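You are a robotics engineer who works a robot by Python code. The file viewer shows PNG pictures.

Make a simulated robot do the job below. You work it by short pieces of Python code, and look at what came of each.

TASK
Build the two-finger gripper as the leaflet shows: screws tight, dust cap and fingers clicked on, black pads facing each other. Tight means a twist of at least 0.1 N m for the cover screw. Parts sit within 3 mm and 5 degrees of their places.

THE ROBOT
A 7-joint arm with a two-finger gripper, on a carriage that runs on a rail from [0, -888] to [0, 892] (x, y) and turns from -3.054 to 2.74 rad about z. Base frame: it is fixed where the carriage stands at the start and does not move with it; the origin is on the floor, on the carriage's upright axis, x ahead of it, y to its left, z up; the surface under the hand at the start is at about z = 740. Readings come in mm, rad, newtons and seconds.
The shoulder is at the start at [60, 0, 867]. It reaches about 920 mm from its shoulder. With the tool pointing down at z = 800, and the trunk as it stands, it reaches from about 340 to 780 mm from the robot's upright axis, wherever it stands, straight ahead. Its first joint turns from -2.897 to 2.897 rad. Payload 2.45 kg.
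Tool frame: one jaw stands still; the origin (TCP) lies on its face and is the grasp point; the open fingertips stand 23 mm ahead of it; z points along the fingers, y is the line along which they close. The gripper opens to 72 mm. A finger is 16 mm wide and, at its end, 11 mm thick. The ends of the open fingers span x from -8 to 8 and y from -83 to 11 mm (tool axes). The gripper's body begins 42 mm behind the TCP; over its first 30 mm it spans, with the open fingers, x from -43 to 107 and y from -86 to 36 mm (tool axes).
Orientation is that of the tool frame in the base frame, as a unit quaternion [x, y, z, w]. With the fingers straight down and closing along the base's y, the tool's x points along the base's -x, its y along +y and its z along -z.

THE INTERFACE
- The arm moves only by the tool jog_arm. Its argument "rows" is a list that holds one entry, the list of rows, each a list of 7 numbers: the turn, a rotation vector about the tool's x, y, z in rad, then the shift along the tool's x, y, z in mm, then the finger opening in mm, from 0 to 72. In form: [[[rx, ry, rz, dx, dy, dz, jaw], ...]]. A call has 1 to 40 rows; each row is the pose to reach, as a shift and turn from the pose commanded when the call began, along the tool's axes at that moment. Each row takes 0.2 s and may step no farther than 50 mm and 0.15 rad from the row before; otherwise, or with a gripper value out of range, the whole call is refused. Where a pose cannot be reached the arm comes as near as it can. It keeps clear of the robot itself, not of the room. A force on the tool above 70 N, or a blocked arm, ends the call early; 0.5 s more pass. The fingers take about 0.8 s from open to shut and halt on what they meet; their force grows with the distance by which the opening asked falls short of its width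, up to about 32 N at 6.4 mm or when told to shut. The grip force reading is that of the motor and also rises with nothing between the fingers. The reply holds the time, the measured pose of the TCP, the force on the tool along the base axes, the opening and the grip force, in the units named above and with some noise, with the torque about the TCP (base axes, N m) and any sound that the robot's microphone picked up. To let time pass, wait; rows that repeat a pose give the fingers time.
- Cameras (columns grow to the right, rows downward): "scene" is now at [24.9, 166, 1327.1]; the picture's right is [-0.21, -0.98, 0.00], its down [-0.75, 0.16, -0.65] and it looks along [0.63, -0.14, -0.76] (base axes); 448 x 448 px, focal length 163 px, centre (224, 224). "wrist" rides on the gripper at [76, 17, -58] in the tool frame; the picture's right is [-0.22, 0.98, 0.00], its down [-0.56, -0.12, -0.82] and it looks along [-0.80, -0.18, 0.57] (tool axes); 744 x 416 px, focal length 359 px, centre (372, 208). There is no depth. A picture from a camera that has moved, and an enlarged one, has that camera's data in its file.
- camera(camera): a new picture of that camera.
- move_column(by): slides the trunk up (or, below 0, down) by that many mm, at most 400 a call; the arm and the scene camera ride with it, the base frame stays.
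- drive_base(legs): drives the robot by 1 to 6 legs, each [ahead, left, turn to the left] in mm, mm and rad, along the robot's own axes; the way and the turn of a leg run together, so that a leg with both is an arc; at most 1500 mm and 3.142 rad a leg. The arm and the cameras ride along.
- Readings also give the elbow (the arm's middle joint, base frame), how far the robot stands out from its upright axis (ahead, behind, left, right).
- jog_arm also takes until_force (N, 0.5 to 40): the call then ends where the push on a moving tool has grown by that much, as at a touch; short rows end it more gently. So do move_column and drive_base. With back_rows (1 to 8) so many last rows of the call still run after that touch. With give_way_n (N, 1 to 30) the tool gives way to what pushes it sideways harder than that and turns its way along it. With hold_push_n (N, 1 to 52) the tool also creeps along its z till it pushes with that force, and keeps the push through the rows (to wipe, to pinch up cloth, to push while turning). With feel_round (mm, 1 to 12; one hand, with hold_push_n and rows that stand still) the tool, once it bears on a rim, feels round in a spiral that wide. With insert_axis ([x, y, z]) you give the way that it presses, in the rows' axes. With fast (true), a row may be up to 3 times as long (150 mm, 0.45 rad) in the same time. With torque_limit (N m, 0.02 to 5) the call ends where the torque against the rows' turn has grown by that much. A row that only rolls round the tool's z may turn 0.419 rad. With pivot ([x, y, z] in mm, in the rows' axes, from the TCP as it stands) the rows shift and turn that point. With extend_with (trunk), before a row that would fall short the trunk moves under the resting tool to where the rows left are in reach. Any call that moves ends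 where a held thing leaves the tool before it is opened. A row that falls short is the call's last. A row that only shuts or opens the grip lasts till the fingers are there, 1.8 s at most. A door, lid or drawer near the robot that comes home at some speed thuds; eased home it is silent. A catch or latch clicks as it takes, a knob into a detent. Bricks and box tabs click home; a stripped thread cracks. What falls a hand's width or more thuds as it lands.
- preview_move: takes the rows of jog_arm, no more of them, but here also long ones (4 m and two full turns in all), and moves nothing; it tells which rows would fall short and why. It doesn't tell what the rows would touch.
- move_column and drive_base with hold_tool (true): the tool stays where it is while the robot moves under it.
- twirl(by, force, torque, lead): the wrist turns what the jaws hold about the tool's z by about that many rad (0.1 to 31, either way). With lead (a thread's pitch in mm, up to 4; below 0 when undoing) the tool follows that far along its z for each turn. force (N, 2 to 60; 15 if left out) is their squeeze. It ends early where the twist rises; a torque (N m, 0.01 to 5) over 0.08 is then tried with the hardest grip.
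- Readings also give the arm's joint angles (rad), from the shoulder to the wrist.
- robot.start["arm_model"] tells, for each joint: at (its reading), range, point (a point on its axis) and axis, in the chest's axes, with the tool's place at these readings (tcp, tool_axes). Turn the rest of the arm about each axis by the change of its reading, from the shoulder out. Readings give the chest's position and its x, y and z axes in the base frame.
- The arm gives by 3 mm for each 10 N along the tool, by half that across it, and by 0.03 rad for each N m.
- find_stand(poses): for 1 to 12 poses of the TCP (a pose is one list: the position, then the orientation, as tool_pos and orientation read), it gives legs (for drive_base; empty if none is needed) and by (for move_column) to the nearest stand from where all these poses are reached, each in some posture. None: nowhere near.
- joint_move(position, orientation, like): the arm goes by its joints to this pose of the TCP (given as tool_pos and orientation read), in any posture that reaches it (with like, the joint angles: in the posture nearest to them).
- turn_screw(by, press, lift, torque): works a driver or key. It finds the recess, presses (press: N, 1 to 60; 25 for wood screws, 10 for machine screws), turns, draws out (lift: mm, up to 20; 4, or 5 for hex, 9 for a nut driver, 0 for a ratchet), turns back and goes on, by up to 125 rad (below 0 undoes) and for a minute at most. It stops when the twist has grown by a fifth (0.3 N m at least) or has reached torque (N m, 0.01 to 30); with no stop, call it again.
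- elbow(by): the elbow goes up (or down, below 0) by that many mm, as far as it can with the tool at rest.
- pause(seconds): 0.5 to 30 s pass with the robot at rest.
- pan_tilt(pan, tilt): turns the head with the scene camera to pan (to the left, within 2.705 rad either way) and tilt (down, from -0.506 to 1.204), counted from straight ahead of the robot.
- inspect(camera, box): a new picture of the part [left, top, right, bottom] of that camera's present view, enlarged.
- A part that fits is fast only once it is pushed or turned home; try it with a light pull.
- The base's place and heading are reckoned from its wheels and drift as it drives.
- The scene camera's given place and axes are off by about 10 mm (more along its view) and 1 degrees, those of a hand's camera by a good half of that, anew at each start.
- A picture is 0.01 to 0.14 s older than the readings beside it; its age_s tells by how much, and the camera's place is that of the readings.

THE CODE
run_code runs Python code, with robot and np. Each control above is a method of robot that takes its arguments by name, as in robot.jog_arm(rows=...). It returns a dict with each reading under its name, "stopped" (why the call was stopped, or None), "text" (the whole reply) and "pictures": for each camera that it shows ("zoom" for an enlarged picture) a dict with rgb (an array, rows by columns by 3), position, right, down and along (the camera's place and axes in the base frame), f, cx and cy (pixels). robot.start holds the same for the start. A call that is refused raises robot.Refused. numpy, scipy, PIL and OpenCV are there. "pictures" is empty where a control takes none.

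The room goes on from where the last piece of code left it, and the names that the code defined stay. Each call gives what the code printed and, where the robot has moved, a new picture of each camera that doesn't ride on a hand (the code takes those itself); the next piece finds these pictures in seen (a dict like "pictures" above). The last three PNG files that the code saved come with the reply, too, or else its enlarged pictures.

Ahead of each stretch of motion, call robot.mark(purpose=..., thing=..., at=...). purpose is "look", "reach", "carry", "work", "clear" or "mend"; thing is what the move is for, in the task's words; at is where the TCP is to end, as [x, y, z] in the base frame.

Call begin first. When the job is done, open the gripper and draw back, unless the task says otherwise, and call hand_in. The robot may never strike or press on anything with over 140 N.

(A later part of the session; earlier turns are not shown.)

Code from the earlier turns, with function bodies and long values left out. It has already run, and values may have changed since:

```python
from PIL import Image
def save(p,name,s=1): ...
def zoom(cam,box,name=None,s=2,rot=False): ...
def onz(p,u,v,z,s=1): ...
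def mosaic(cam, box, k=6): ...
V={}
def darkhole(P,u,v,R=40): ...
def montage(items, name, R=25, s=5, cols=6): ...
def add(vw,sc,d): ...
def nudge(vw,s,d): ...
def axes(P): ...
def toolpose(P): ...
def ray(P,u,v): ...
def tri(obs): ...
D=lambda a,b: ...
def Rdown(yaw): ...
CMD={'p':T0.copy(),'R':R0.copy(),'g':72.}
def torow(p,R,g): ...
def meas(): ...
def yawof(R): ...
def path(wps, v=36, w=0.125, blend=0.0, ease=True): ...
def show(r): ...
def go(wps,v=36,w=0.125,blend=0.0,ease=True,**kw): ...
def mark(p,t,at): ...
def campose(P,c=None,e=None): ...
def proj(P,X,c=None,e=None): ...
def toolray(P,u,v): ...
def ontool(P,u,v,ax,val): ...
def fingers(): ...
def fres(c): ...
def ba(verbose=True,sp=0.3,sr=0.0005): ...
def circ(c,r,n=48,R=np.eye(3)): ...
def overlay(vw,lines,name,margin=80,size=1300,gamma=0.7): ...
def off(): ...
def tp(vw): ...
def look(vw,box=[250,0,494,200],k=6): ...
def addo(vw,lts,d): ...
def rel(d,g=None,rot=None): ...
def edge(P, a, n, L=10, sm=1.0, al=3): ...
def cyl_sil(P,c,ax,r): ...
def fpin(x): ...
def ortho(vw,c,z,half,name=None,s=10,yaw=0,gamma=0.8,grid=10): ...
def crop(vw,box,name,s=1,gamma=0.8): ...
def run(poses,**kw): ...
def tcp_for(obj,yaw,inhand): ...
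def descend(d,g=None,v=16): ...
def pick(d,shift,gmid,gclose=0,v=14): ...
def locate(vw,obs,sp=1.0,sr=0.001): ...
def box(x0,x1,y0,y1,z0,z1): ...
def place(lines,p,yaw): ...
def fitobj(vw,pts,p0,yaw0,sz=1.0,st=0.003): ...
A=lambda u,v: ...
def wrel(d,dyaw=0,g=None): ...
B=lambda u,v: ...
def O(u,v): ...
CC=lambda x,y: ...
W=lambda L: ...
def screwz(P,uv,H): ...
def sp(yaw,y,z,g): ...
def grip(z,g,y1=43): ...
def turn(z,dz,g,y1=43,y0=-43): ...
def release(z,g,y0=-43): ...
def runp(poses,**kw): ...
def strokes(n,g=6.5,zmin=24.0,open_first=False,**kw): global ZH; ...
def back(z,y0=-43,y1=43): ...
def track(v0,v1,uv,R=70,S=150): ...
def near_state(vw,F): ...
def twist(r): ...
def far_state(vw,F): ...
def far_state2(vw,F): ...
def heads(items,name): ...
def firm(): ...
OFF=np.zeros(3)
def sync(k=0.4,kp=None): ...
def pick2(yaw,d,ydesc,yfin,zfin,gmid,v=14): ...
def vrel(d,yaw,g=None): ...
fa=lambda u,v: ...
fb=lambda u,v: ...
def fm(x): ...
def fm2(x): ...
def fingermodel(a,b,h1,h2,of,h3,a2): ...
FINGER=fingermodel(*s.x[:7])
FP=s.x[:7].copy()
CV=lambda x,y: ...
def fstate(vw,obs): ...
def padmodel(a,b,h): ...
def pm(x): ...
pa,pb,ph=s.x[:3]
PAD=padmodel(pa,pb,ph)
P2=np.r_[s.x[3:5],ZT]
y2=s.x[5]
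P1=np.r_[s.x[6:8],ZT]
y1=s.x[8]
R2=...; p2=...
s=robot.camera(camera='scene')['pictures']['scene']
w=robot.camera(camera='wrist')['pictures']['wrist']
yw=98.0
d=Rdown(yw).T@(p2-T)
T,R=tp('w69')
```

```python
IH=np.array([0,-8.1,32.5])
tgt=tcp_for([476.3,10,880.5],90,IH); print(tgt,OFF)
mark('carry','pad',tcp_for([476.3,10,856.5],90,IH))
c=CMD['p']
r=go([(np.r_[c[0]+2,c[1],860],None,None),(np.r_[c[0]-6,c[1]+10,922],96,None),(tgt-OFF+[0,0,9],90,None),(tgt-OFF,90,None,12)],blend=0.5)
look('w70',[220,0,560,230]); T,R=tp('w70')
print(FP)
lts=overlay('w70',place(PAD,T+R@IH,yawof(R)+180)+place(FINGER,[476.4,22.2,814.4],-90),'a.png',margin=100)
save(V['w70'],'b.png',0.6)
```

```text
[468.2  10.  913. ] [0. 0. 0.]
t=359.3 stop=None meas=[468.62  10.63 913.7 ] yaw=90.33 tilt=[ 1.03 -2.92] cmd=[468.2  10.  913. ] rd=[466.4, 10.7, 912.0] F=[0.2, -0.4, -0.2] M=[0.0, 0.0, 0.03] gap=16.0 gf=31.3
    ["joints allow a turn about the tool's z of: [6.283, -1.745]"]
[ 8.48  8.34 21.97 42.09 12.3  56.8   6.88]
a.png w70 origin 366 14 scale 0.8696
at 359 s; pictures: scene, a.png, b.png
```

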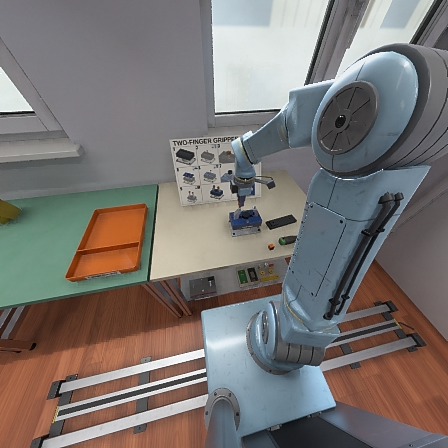

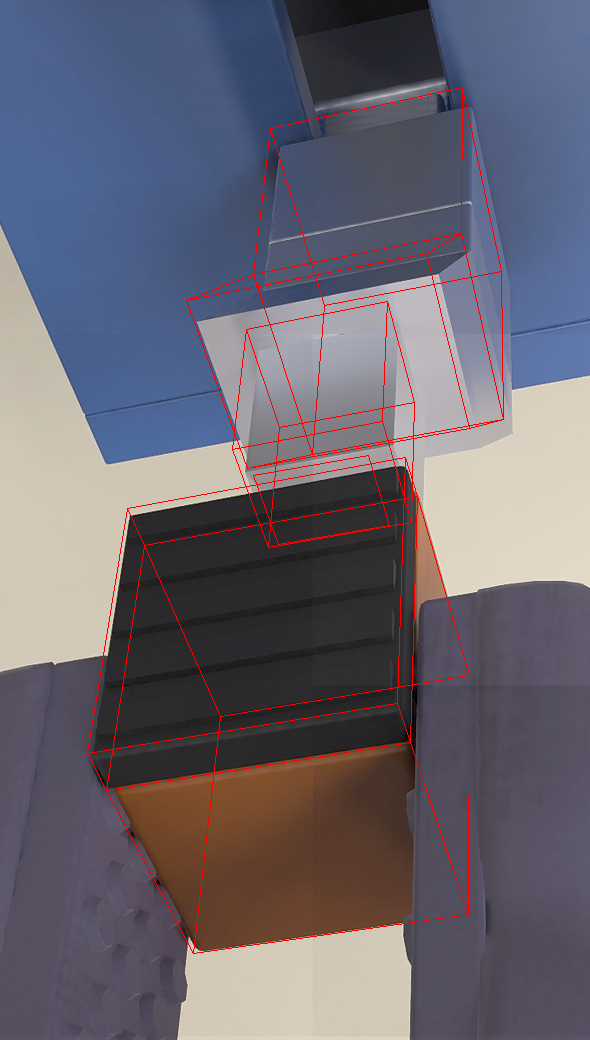

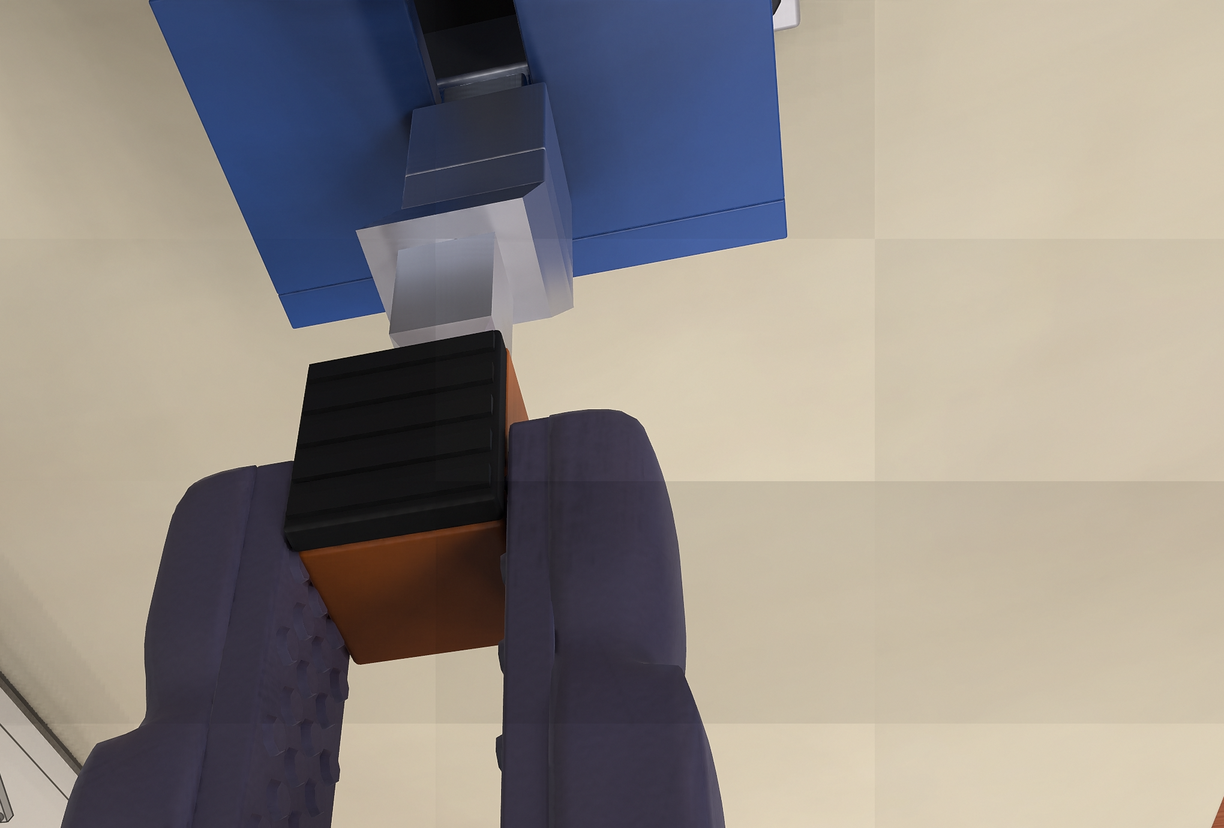

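```python
for L in FINGER: print(np.round(L,2).tolist())
def cr(vw,box,name,s,g=0.8):
    l,t,r_,b=box; im=Image.fromarray(((V[vw]['rgb'][t:b,l:r_]/255.)**g*255).astype(np.uint8)).resize((round((r_-l)*s),round((b-t)*s)),Image.BICUBIC); im.save(name); return (l,t,s)
lts=cr('w70',(440,80,1040,680),'a.png',2)
```

```text
[[-8.48, -8.34, 0.0], [8.48, -8.34, 0.0], [8.48, 8.34, 0.0], [-8.48, 8.34, 0.0], [-8.48, -8.34, 0.0]]
[[-8.48, -8.34, 21.97], [8.48, -8.34, 21.97], [8.48, 8.34, 21.97], [-8.48, 8.34, 21.97], [-8.48, -8.34, 21.97]]
[[-8.48, -8.34, 0.0], [-8.48, -8.34, 21.97]]
[[8.48, -8.34, 0.0], [8.48, -8.34, 21.97]]
[[8.48, 8.34, 0.0], [8.48, 8.34, 21.97]]
[[-8.48, 8.34, 0.0], [-8.48, 8.34, 21.97]]
[[5.42, -8.34, 42.09], [19.18, -8.34, 42.09], [19.18, 8.34, 42.09], [5.42, 8.34, 42.09], [5.42, -8.34, 42.09]]
[[-8.48, -8.34, 21.97], [5.42, -8.34, 42.09]]
[[-8.48, 8.34, 21.97], [5.42, 8.34, 42.09]]
[[8.48, -8.34, 21.97], [19.18, -8.34, 42.09]]
[[8.48, 8.34, 21.97], [19.18, 8.34, 42.09]]
[[8.3, -5.0, 42.09], [16.3, -5.0, 42.09], [16.3, 5.0, 42.09], [8.3, 5.0, 42.09], [8.3, -5.0, 42.09]]
[[8.3, -5.0, 55.3], [16.3, -5.0, 55.3], [16.3, 5.0, 55.3], [8.3, 5.0, 55.3], [8.3, -5.0, 55.3]]
[[8.3, -5.0, 42.09], [8.3, -5.0, 55.3]]
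[[16.3, -5.0, 42.09], [16.3, -5.0, 55.3]]
[[16.3, 5.0, 42.09], [16.3, 5.0, 55.3]]
[[8.3, 5.0, 42.09], [8.3, 5.0, 55.3]]
[[9.5, -3.8, 56.8], [15.1, -3.8, 56.8], [15.1, 3.8, 56.8], [9.5, 3.8, 56.8], [9.5, -3.8, 56.8]]
at 359 s; pictures: a.png
```

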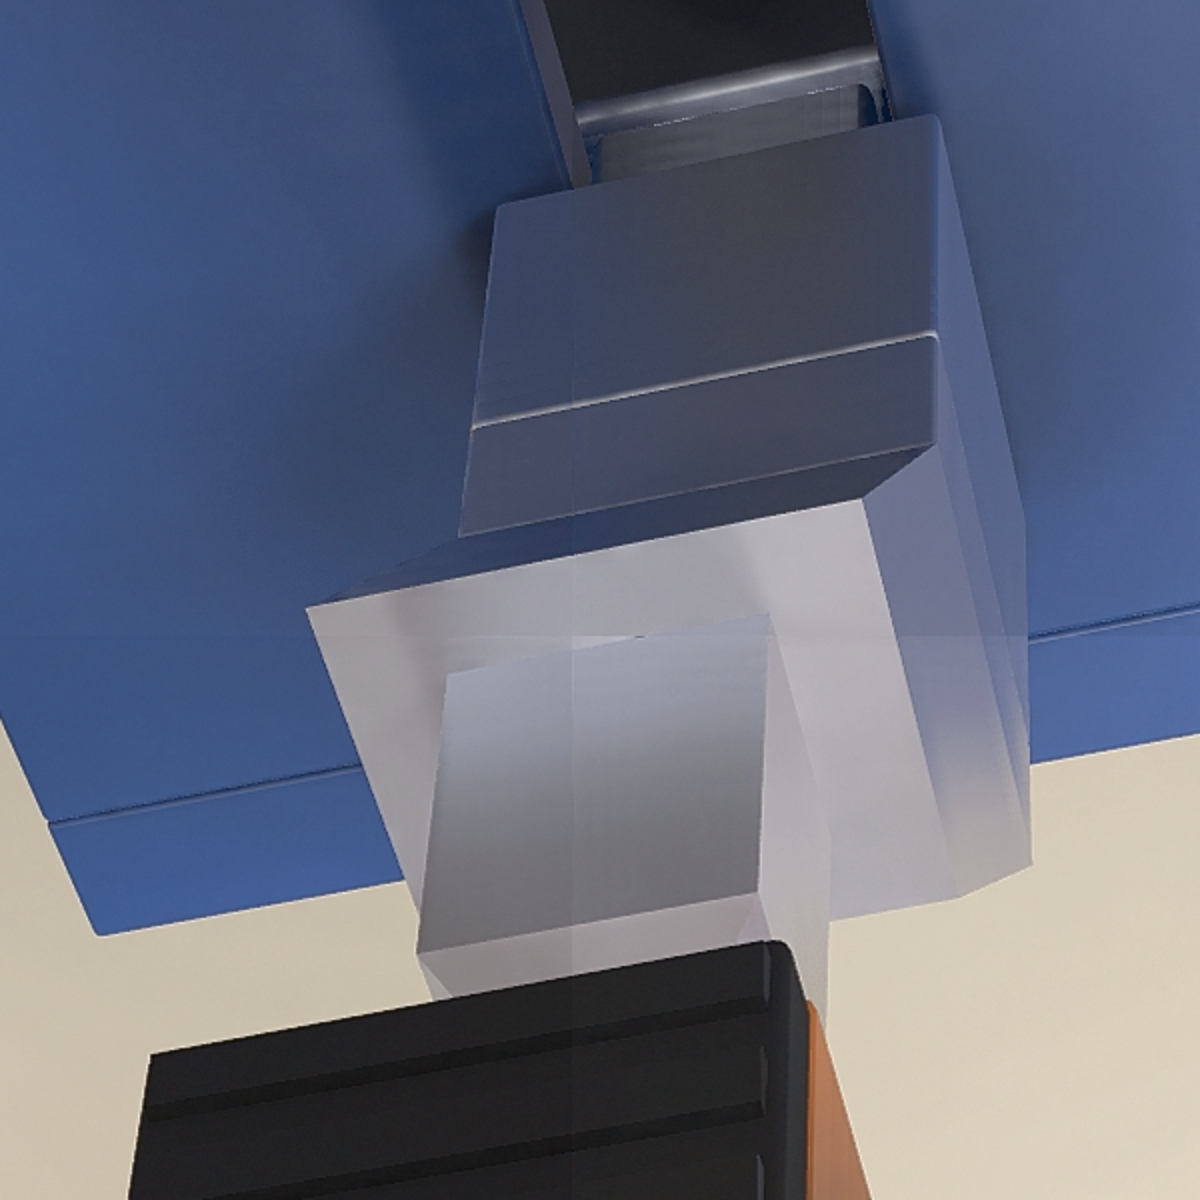

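```python
pts=[((8.48,8.34,0),O(497,204)),((8.48,-8.34,0),O(938,111)),((8.48,8.34,21.97),O(458,538)),((8.48,-8.34,21.97),O(936,442)),((19.18,8.34,42.09),O(305,608)),((19.18,-8.34,42.09),O(861,497)),((5.42,-8.34,42.09),O(957,898)),((-8.48,-8.34,21.97),O(1033,865)),((16.3,5,42.09),O(447,676)),((16.3,-5,42.09),O(770,612))]
T,R=locate('w70',[(CV(35.85,61.8),O(98,938)),(CV(-35.85,61.8),(787.5/0.6,237.5/0.6))])
print(T,yawof(R))
for sz in (0.3,1,3):
    pf,Rf=fitobj('w70',pts,[476.4,22.2,814.4],-90,sz=sz,st=0.01)
    top=pf+Rf@[12.3,0,56.8]; print('top',top,'rel tool',R.T@(top-T),'pad base',T+R@IH,'delta',top-(T+R@IH))
for uv in [(447,676),(770,612)]: print(onz(V['w70'],*O(*uv),856.5))
```

```text
w70 e [ 0.39 -1.26  0.04 -0.2   0.26 -0.58] res [-0.32 -0.69  0.27  0.64]
[469.04   9.34 913.72] 90.29954433816853
obj [476.3   22.36 814.61] tilt mrad [-1.97  0.67] yaw -89.81 res [ 0.64 -1.15 -1.25 -1.45  1.37  1.69 -0.32  2.12  2.44  0.51 -1.73  1.55 -0.69 -1.9  -0.33  1.06 -0.03 -1.69 -0.13 -1.19]
top [476.38  10.17 871.44] rel tool [-0.92 -7.31 42.29] pad base [477.17   9.28 881.23] delta [-0.78  0.88 -9.79]
obj [476.23  22.1  815.09] tilt mrad [-1.16  0.16] yaw -89.82 res [ 0.19 -1.3  -1.01 -1.79  0.89  1.83  0.04  2.05  1.69  0.44 -1.33  1.2  -0.16 -1.36  0.13  1.79 -0.49 -1.62  0.07 -1.27]
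top [476.28   9.86 871.91] rel tool [-0.61 -7.21 41.82] pad base [477.17   9.28 881.23] delta [-0.88  0.58 -9.32]
obj [476.21  22.01 815.26] tilt mrad [-0.88 -0.02] yaw -89.82 res [ 0.03 -1.35 -0.93 -1.91  0.72  1.88  0.17  2.03  1.43  0.42 -1.2   1.07  0.02 -1.17  0.29  2.05 -0.66 -1.59  0.14 -1.3 ]
top [476.25   9.76 872.07] rel tool [-0.5  -7.17 41.65] pad base [477.17   9.28 881.23] delta [-0.92  0.47 -9.15]
[481.48   6.41 856.5 ]
[471.44   6.35 856.5 ]
at 359 s; pictures: none, as the robot has not moved
```

```python
dx,dy=-0.85,0.6
r=run([wrel([dx*0.7,dy*0.7,-2.5],-0.1),wrel([dx,dy,-6],-0.1)]+[wrel([dx,dy,-z],-0.1) for z in (9,11.5,14,17,20,22,23.5,25,26,27,28)],until_force=9)
look('w71',[220,0,560,230]); T,R=tp('w71')
lts=overlay('w71',place(PAD,T+R@IH,yawof(R)+180)+place(FINGER,pf,Rf),'a.png',margin=100)
save(V['w71'],'b.png',0.6)
```

```text
t=362.8 stop=stopped in row 13: the force on the tool changed by as much as was asked; the commanded pose now lies on the row's line, as far along as the tool got meas=[466.83  10.48 889.04] yaw=89.82 tilt=[ 3.33 -2.92] cmd=[467.35  10.6  885.  ] rd=[467.3, 11.8, 887.5] F=[-0.7, 0.1, 0.6] M=[0.03, -0.01, 0.02] gap=16.0 gf=32.2
    ["joints allow a turn about the tool's z of: [6.283, -1.92]", "stopped in row 13: the force on the tool changed by as much as was asked; the commanded pose now lies on the row's line, as far along as the tool got"]
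   CMD-> [467.35  10.6  889.04] 89.89999999999998
a.png w71 origin 365 215 scale 1.0452
at 363 s; pictures: scene, a.png, b.png
```

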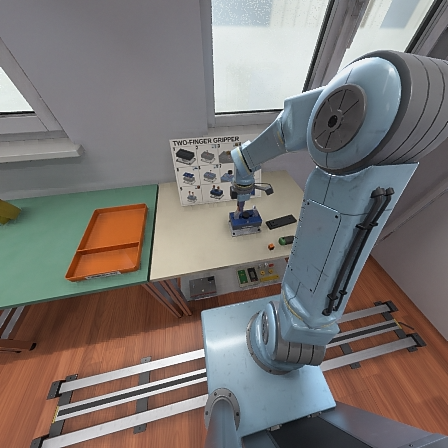

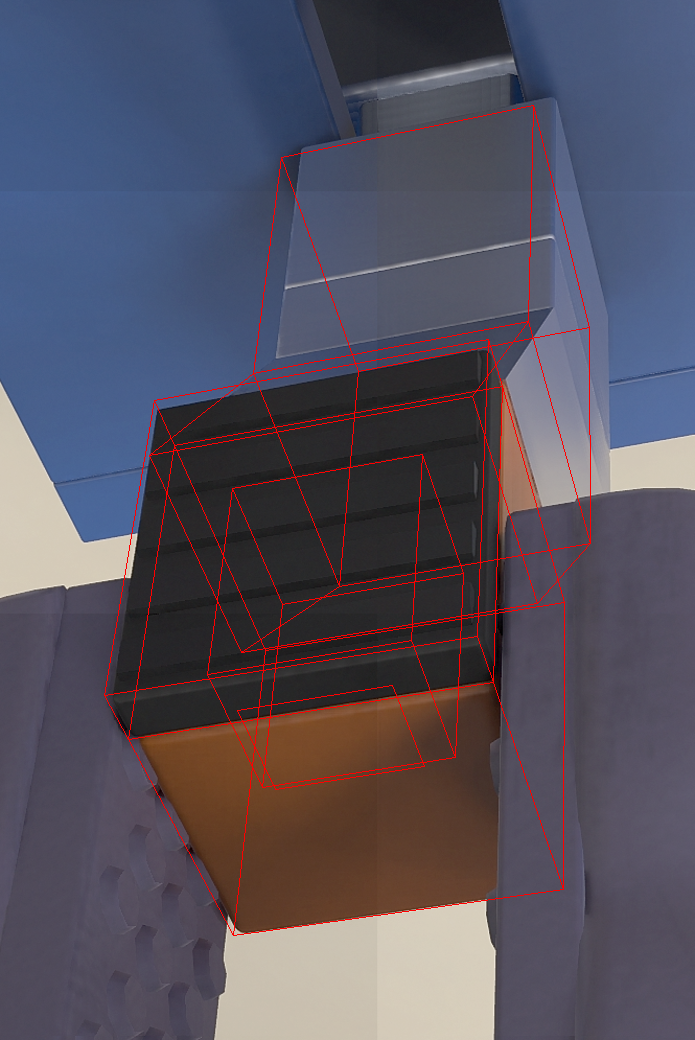

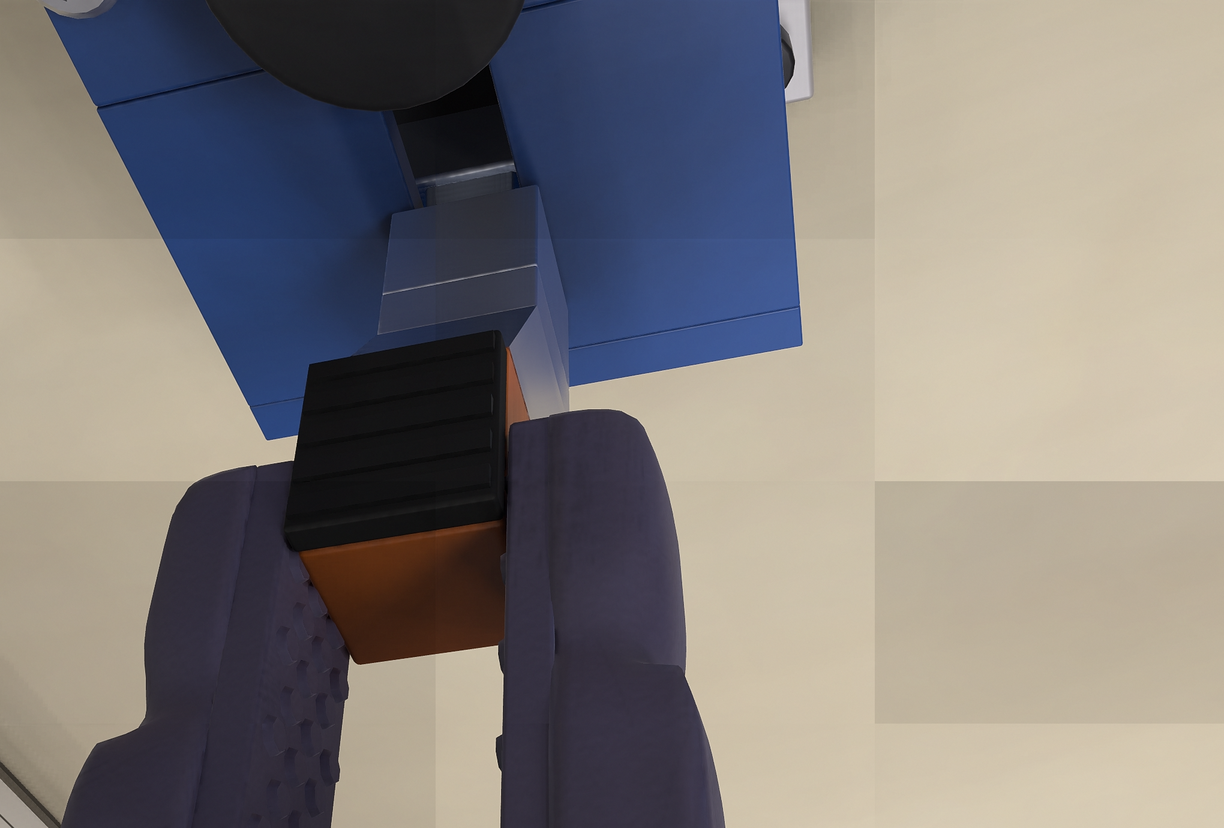

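```python
print(r['text'])
T,R=locate('w71',[(CV(35.85,61.8),(267.3/0.6,440/0.6)),(CV(-35.85,61.8),(803/0.6,345.3/0.6))])
print(T,T+R@IH)
pts=[((8.48,8.34,0),O(302,148)),((8.48,-8.34,0),O(556,96)),((8.48,8.34,21.97),O(276,357)),((8.48,-8.34,21.97),O(553,307))]
pf2,Rf2=fitobj('w71',pts,pf,-90,sz=0.5,st=0.01)
print(pf2+Rf2@[12.3,0,42.09])
S=mosaic('scene',[215,170,290,245],6); save(S,'a.png',2.5)
S=mosaic('scene',[175,175,250,210],6); save(S,'b.png',3)
print(list(V.keys()))
```

```text
t: 362.8
tool_pos: [467.3, 11.8, 887.5]
orientation: [-0.706, 0.709, -0.001, -0.001]
force: [-0.7, 0.1, 0.6]
moment: [0.03, -0.01, 0.02]
finger_gap: 16.0
grasp_force: 32.2
joint angles: [0.302, 0.26, 0.393, 2.035, -0.403, 1.012, -1.672]
elbow: [196.2, -27.3, 1250.2]
joints allow a turn about the tool's z of: [6.283, -1.92]
trunk travel left (down, up): [-350.0, 240.0]
robot x, y, heading: [1.4, 1.9, -0.001]
stands out: [544.0, 228.0, 1102.0, 1098.0]
chest position: [-0.5, -0.6, 867.0]
chest axes: [[1.0, 0.0, 0.0], [0.0, 1.0, 0.0], [0.0, 0.0, 1.0]]
head pan, tilt: [-0.216, 0.869]
stopped in row 13: the force on the tool changed by as much as was asked; the commanded pose now lies on the row's line, as far along as the tool got
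w71 e [ 1.05 -0.3   0.27 -0.01  0.08 -0.43] res [-0.2  -0.48  0.09  0.52]
[467.91  10.17 889.3 ] [476.11  10.05 856.83]
obj [475.9   21.59 815.17] tilt mrad [11.09 -2.25] yaw -90.31 res [ 0.61 -1.4  -0.63 -0.11 -0.12  1.23  0.15  0.22]
[475.74   8.82 857.12]
['w0', 's0', 'w0f', 'w1', 's1', 'w2', 'w3', 'w4', 's4', 'w5', 'w5b', 'w6', 'w7', 'w8', 'w9', 'w10', 'w11', 'w12', 'w13', 'w14', 'w15', 'w16', 'w17', 'w18', 'w19', 'w20', 'w21', 's21', 'w22', 's22', 'w23', 'w24', 'w25', 'w26', 'w27', 'w28', 'w29', 'w30', 'w31', 's31', 'w32', 'w33', 'w34', 'w35', 'w36', 'w37', 's37', 'w38', 'w39', 'w40', 'w41', 's41', 'w42', 's42', 'w43', 'w44', 'w45', 'w46', 'w47', 'w48', 'w49', 'w50', 's50', 'w51', 'w52', 'w53', 'w54', 'w55', 'w56', 'w57', 'w58', 'w59', 'w60', 'w61', 'w62', 'w63', 'w64', 'w65', 'w66', 'w67', 'w68', 'w69', 'w70', 'w71']
at 363 s; pictures: a.png, b.png
```

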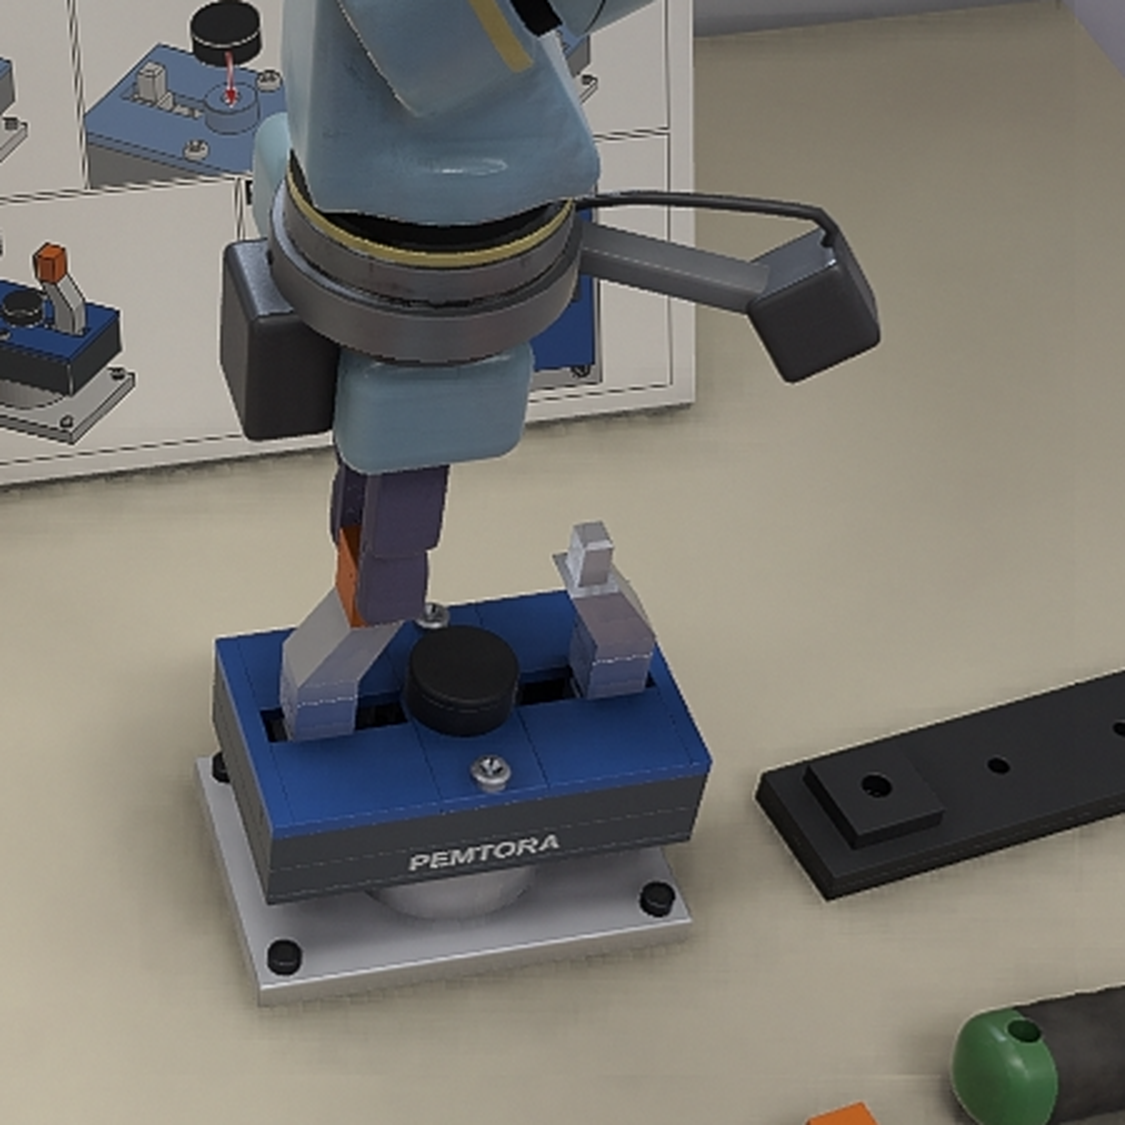

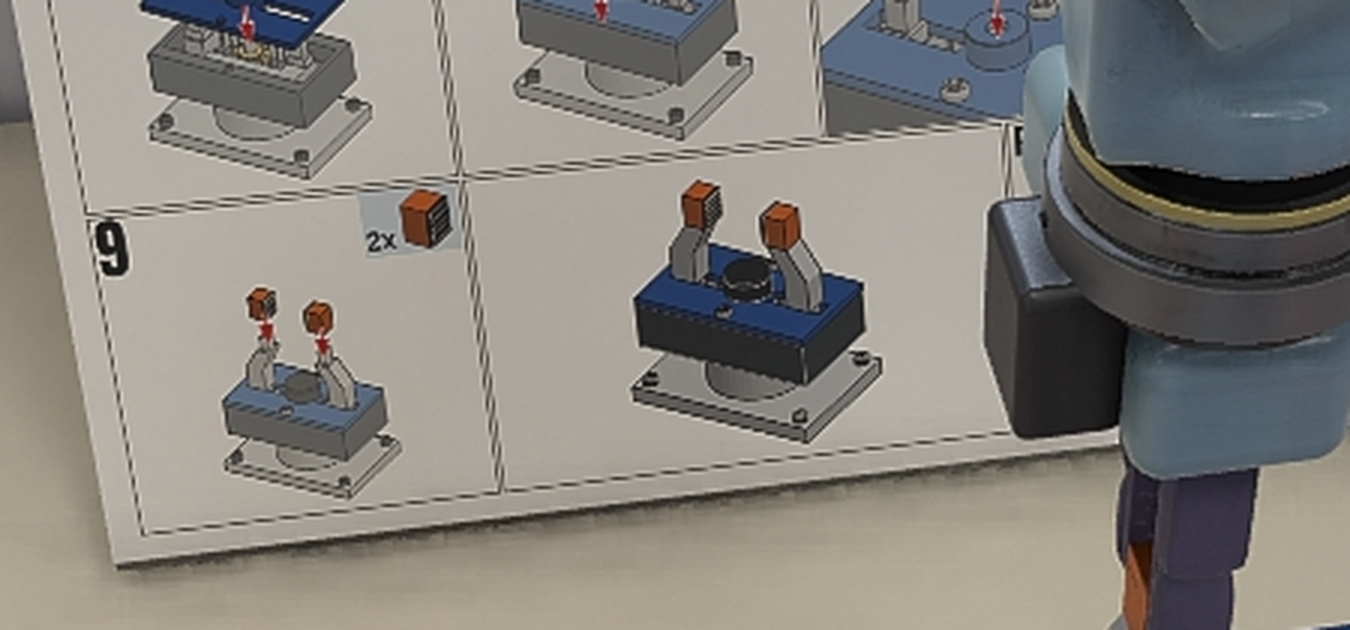

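```python
mark('clear','pad',CMD['p']+[-3,0,26])
r=run([vrel([0,0.8,0],90,21),vrel([0,2.5,0],90,24),vrel([0,3,-9],90,24),vrel([0,3,-26],90,24)])
look('w72',[220,0,560,230]); save(V['w72'],'b.png',0.6)
yw=y1-180
hov=tcp_for(P1,yw,[0,-10.5,55.5]); print(hov)
mark('reach','pad',tcp_for(P1,yw,[0,-8.2,32.5]))
r=go([([405,-35,915],50,24),(hov+[3,3,60],yw+4,24),(hov,yw,24,24)],blend=1.0)
sync(0.3)
look('w73',[180,0,620,270]); T,R=tp('w73')
lts=overlay('w73',place(PAD,P1,y1),'a.png',margin=200)
save(V['w73'],'c.png',0.5)
```

```text
t=364.0 stop=None meas=[464.91  11.62 915.69] yaw=89.76 tilt=[ 3.28 -3.59] cmd=[464.35  10.6  915.04] rd=[462.7, 11.7, 914.1] F=[0.7, 0.1, 0.3] M=[-0.01, 0.0, 0.02] gap=24.2 gf=0.0
    ["joints allow a turn about the tool's z of: [4.887, -1.396]"]
[346.59 -84.94 798.1 ]
t=367.3 stop=None meas=[347.39 -84.23 797.33] yaw=9.15 tilt=[-0.83  1.15] cmd=[346.59 -84.94 798.1 ] rd=[344.9, -82.8, 796.0] F=[-0.4, 0.5, 0.5] M=[0.01, -0.02, -0.01] gap=24.2 gf=0.0
    ["joints allow a turn about the tool's z of: [6.283, -3.316]"]
a.png w73 origin 495 87 scale 1.1268
at 367 s; pictures: scene, b.png, a.png, c.png
```

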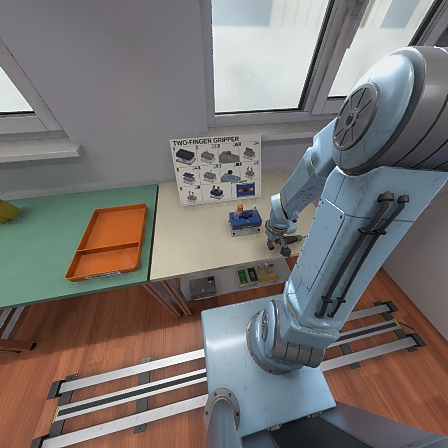

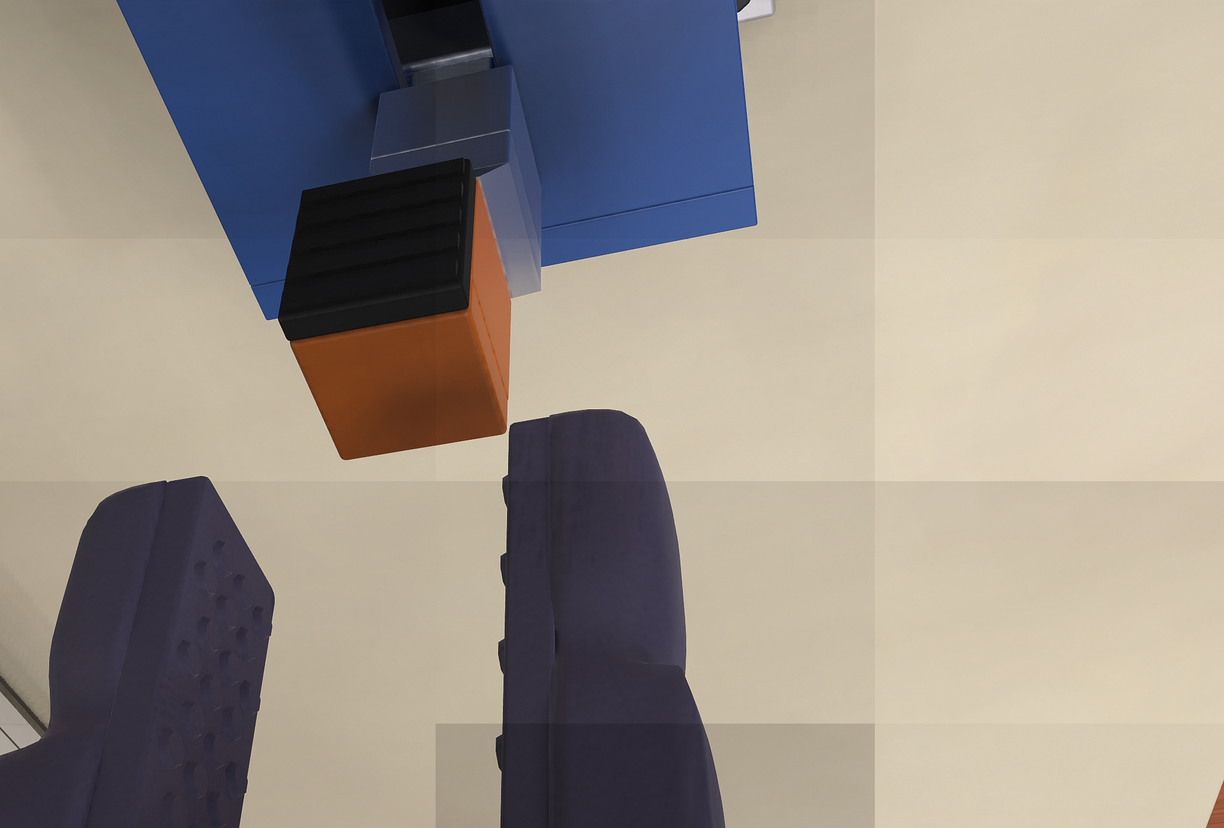

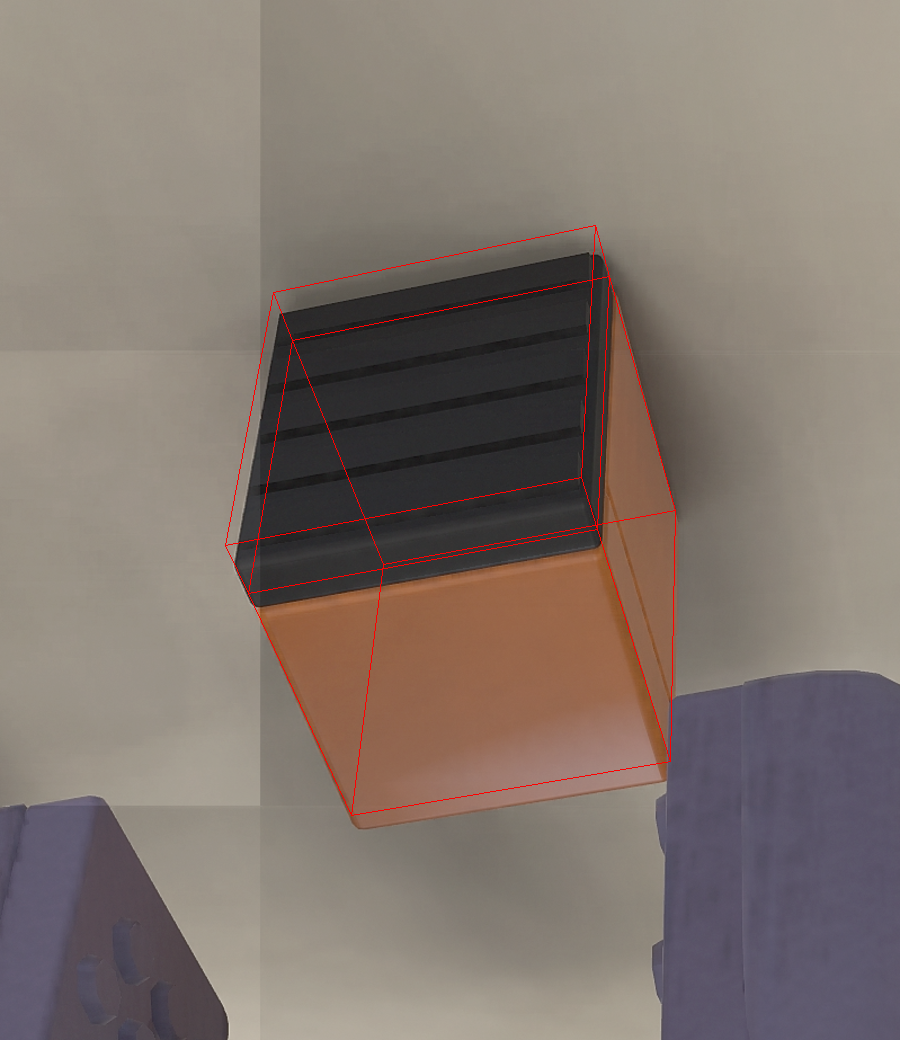

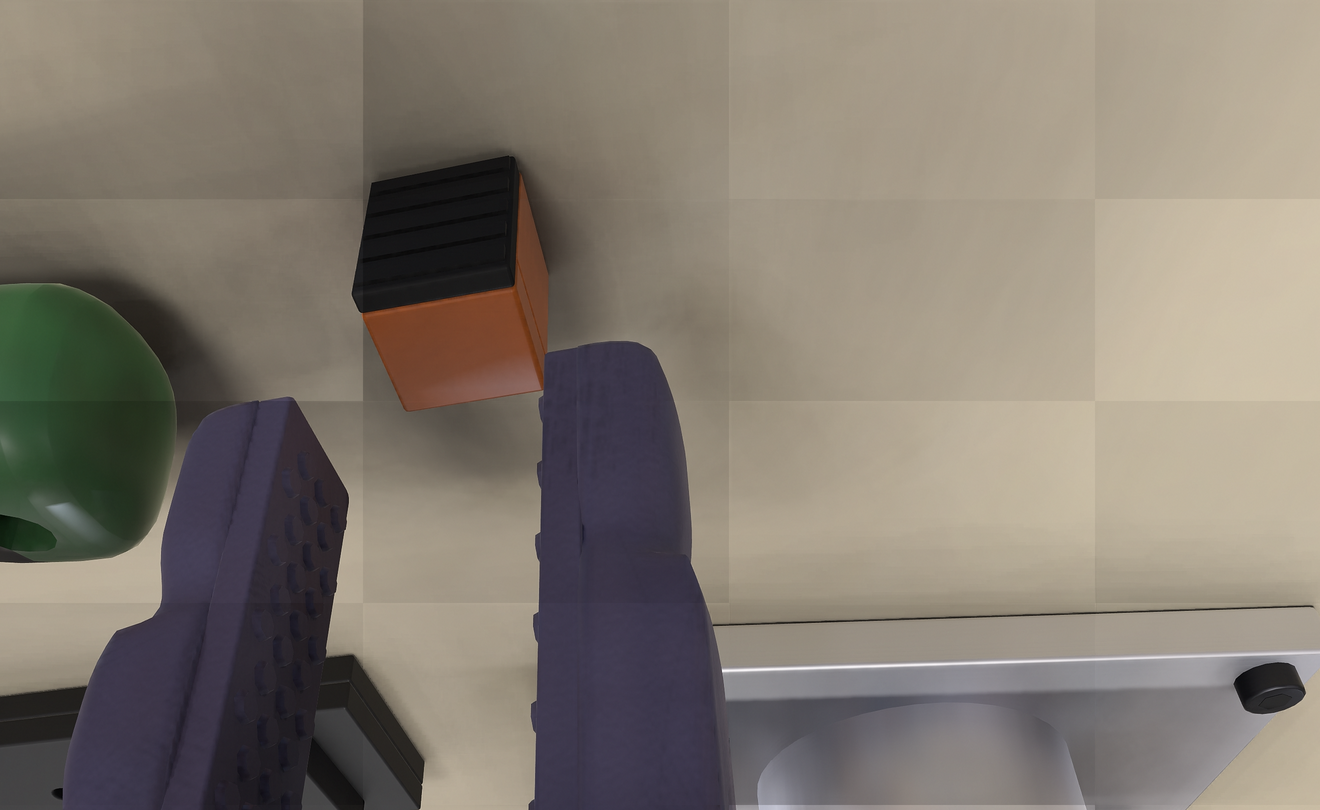

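```python
p1,R1=fitobj('w73',[((pa,pb,ph),O(255,608)),((pa,-pb,ph),O(603,546)),((-pa,pb,ph),O(357,830)),((-pa,-pb,0),O(679,524))],P1,y1,sz=0.6)
T,R=tp('w73'); print(T,yawof(R),R.T@(p1-T))
for z in (755,760,765): print(z,R.T@(onz(V['w73'],176/0.5,420/0.5,z)-T))
# check first pad vs finger in w72
T2,R2_=locate('w72',[(CV(35.85,61.8),(267/0.6,320.5/0.6)),(CV(-35.85,61.8),(757.5/0.6,224.5/0.6))])
B=lambda u,v:(u/0.6,v/0.6)
pp,Rp=fitobj('w72',[((pa,pb,ph),B(288.5,341)),((pa,-pb,ph),B(468.5,308)),((-pa,pb,ph),B(342.5,461)),((-pa,-pb,ph),B(507,433.5)),((-pa,-pb,0),B(511.5,300))],[476.1,10,856.8],-90,sz=2,st=0.01)
pq,Rq=fitobj('w72',[((8.48,8.34,0),B(380,92)),((8.48,-8.34,0),B(512,64)),((-8.48,-8.34,21.97),B(541,290)),((8.48,-8.34,21.97),B(510.5,162)),((5.42,-8.34,42.09),B(511,297.5))],pf,-90,sz=0.5,st=0.01)
print(pq+Rq@[12.3,0,42.09])
print(robot.start['arm_model'])
print(r['joint_angles'] if 'joint_angles' in r else r.keys())
```

```text
obj [348.99 -95.14 742.83] tilt mrad [-0.07 -0.17] yaw 189.02 res [ 0.06  0.99 -0.02 -0.17 -0.12 -1.3   0.07  0.31]
[347.39 -84.23 797.33] 9.152636069249441 [  0.12 -11.1   54.49]
755 [ -9.31 -52.05  42.26]
760 [ -5.12 -48.57  37.27]
765 [ -0.93 -45.09  32.27]
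w72 e [-0.24 -0.57 -0.44 -0.14  0.34 -0.43] res [-0.11 -0.62  0.12  0.58]
obj [476.16   9.93 856.68] tilt mrad [-6.73  2.7 ] yaw -90.11 res [-1.78  1.96  1.09  0.38 -1.39 -2.    1.66 -2.87  0.45  2.53]
obj [475.81  21.5  815.14] tilt mrad [-0.23 -0.14] yaw -90.26 res [ 1.36 -0.68 -0.16 -1.8   0.33  2.7  -3.13  1.61  1.65 -1.6 ]
[475.75   9.21 857.24]
{'at': [-0.00733, -0.13212, -0.00227, 1.87326, -0.50859, 1.67848, -0.503], 'range': [[-2.86234, 2.86234], [-1.46608, 2.05949], [-2.56563, 2.56563], [0.03491, 2.56563], [-2.86234, 2.86234], [-2.86234, 2.86234], [-3.00197, 3.00197]], 'point': [[60.0, 0.0, -168.4], [60.0, 0.0, 0.0], [44.0, -0.1, 120.7], [44.5, -0.2, 407.4], [153.2, 0.4, 427.5], [370.4, 1.5, 390.1], [370.4, 1.5, 320.1]], 'axis': [[0.0, 0.0, -1.0], [-0.0074, 1.0, 0.0], [-0.1317, -0.001, 0.9913], [-0.0052, 1.0, 0.0003], [0.9855, 0.0052, -0.1696], [0.4175, 0.7586, -0.5002], [-0.0001, 0.0, -1.0]], 'slides': [False, False, False, False, False, False, False], 'tcp': [370.4, 1.5, 208.5], 'tool_axes': [[-1.0, 0.0, 0.0001], [0.0, 1.0, 0.0], [-0.0001, 0.0, -1.0]]}
dict_keys(['stopped', 'text', 't', 'tool_pos', 'orientation', 'force', 'moment', 'finger_gap', 'grasp_force', 'joint angles', 'elbow', "joints allow a turn about the tool's z of", 'trunk travel left (down, up)', 'robot x, y, heading', 'stands out', 'chest position', 'chest axes', 'head pan, tilt', 'pictures'])
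at 367 s; pictures: none, as the robot has not moved
```

```python
yw=9.05
d=Rdown(yw).T@(p1-T); print(d)
r=pick2(yw,d,-10.6,-8.2,32.5,20.5)
look('w74',[250,0,494,200]); T,R=tp('w74'); print(R.T@(p1-T))
lts=overlay('w74',place(PAD,T+R@IH,yawof(R)+180),'a.png',margin=200)
print(r['joint angles'])
```

```text
[  0.13 -11.03  54.5 ]
t=369.0 stop=None meas=[346.13 -89.08 774.94] yaw=9.26 tilt=[-1.95  1.16] cmd=[347.14 -87.54 775.86] rd=[345.8, -86.7, 774.6] F=[-0.4, 1.1, 0.1] M=[0.04, 0.01, 0.0] gap=16.4 gf=31.4
    ["joints allow a turn about the tool's z of: [6.283, -3.491]"]
[-1.91 -6.49 32.1 ]
a.png w74 origin 87 339 scale 1.2079
[0.386, 0.284, 0.103, 2.503, -0.183, 0.415, -0.476]
at 369 s; pictures: scene, a.png
```

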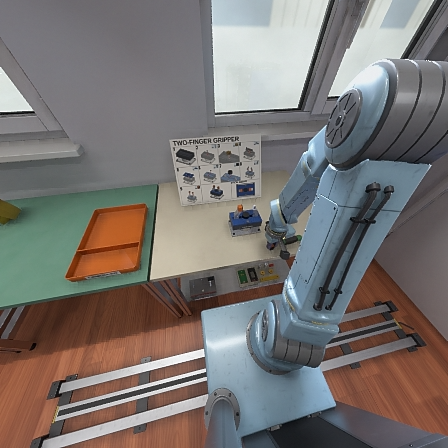

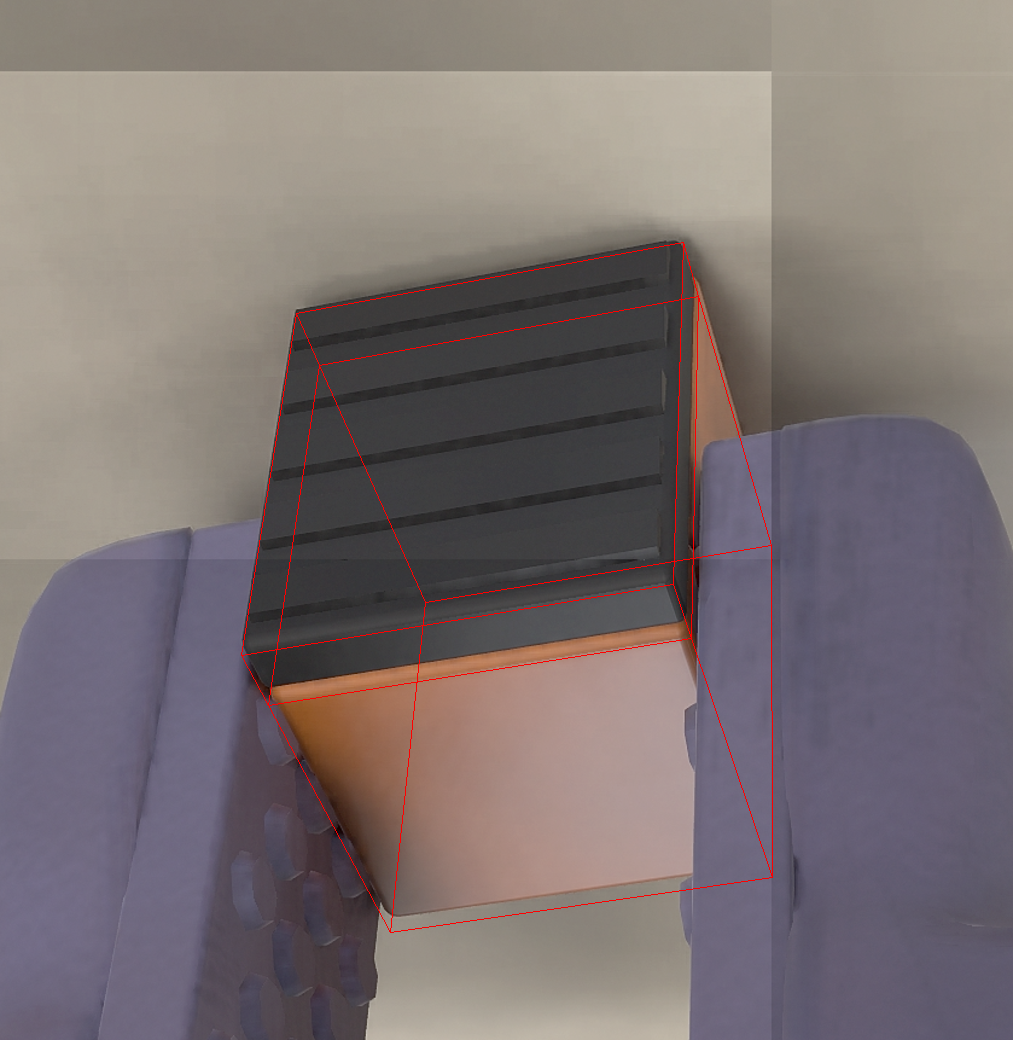

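```python
pp,Rp=fitobj('w74',[((pa,pb,ph),O(267,689)),((pa,-pb,ph),O(688,621)),((-pa,pb,ph),O(387,918))],T+R@[0,-8.2,32.7],yawof(R)+180,sz=0.5)
IH=R.T@(pp-T); print(IH)
tgt=tcp_for([476.0,-48.7,880.5],-90,IH); print(tgt)
mark('carry','pad',tcp_for([476.0,-48.7,857],-90,IH))
c=CMD['p']
r=go([(np.r_[c[0]+1,c[1]+2,825],None,None),(np.r_[c[0]+35,c[1]+12,905],-25,None),(tgt+[-45,-12,12],-68,None),(tgt+[0,0,9],-90,None),(tgt,-90,None,12)],blend=0.7)
look('w75',[220,0,560,230]); T,R=tp('w75')
lts=overlay('w75',place(PAD,T+R@IH,yawof(R)+180)+place(FINGER,[475.95,-61,814.9],90),'c.png',margin=100)
save(V['w75'],'b.png',0.6)
lts=cr('w75',(440,80,1040,680),'a.png',2)
```

```text
obj [346.88 -97.11 742.03] tilt mrad [-0.04 -0.22] yaw 189.25 res [-1.13  0.13  0.71  0.25  0.45 -0.29]
[ 0.5  -8.09 32.9 ]
[484.09 -49.2  913.4 ]
t=372.9 stop=None meas=[484.93 -50.34 913.56] yaw=-89.83 tilt=[1.87 0.16] cmd=[484.09 -49.2  913.4 ] rd=[484.1, -47.6, 912.0] F=[0.5, 0.3, 0.2] M=[0.02, 0.01, -0.01] gap=16.4 gf=32.0
    ["joints allow a turn about the tool's z of: [1.92, -4.712]"]
c.png w75 origin 364 7 scale 0.8732
at 373 s; pictures: scene, c.png, b.png, a.png
```

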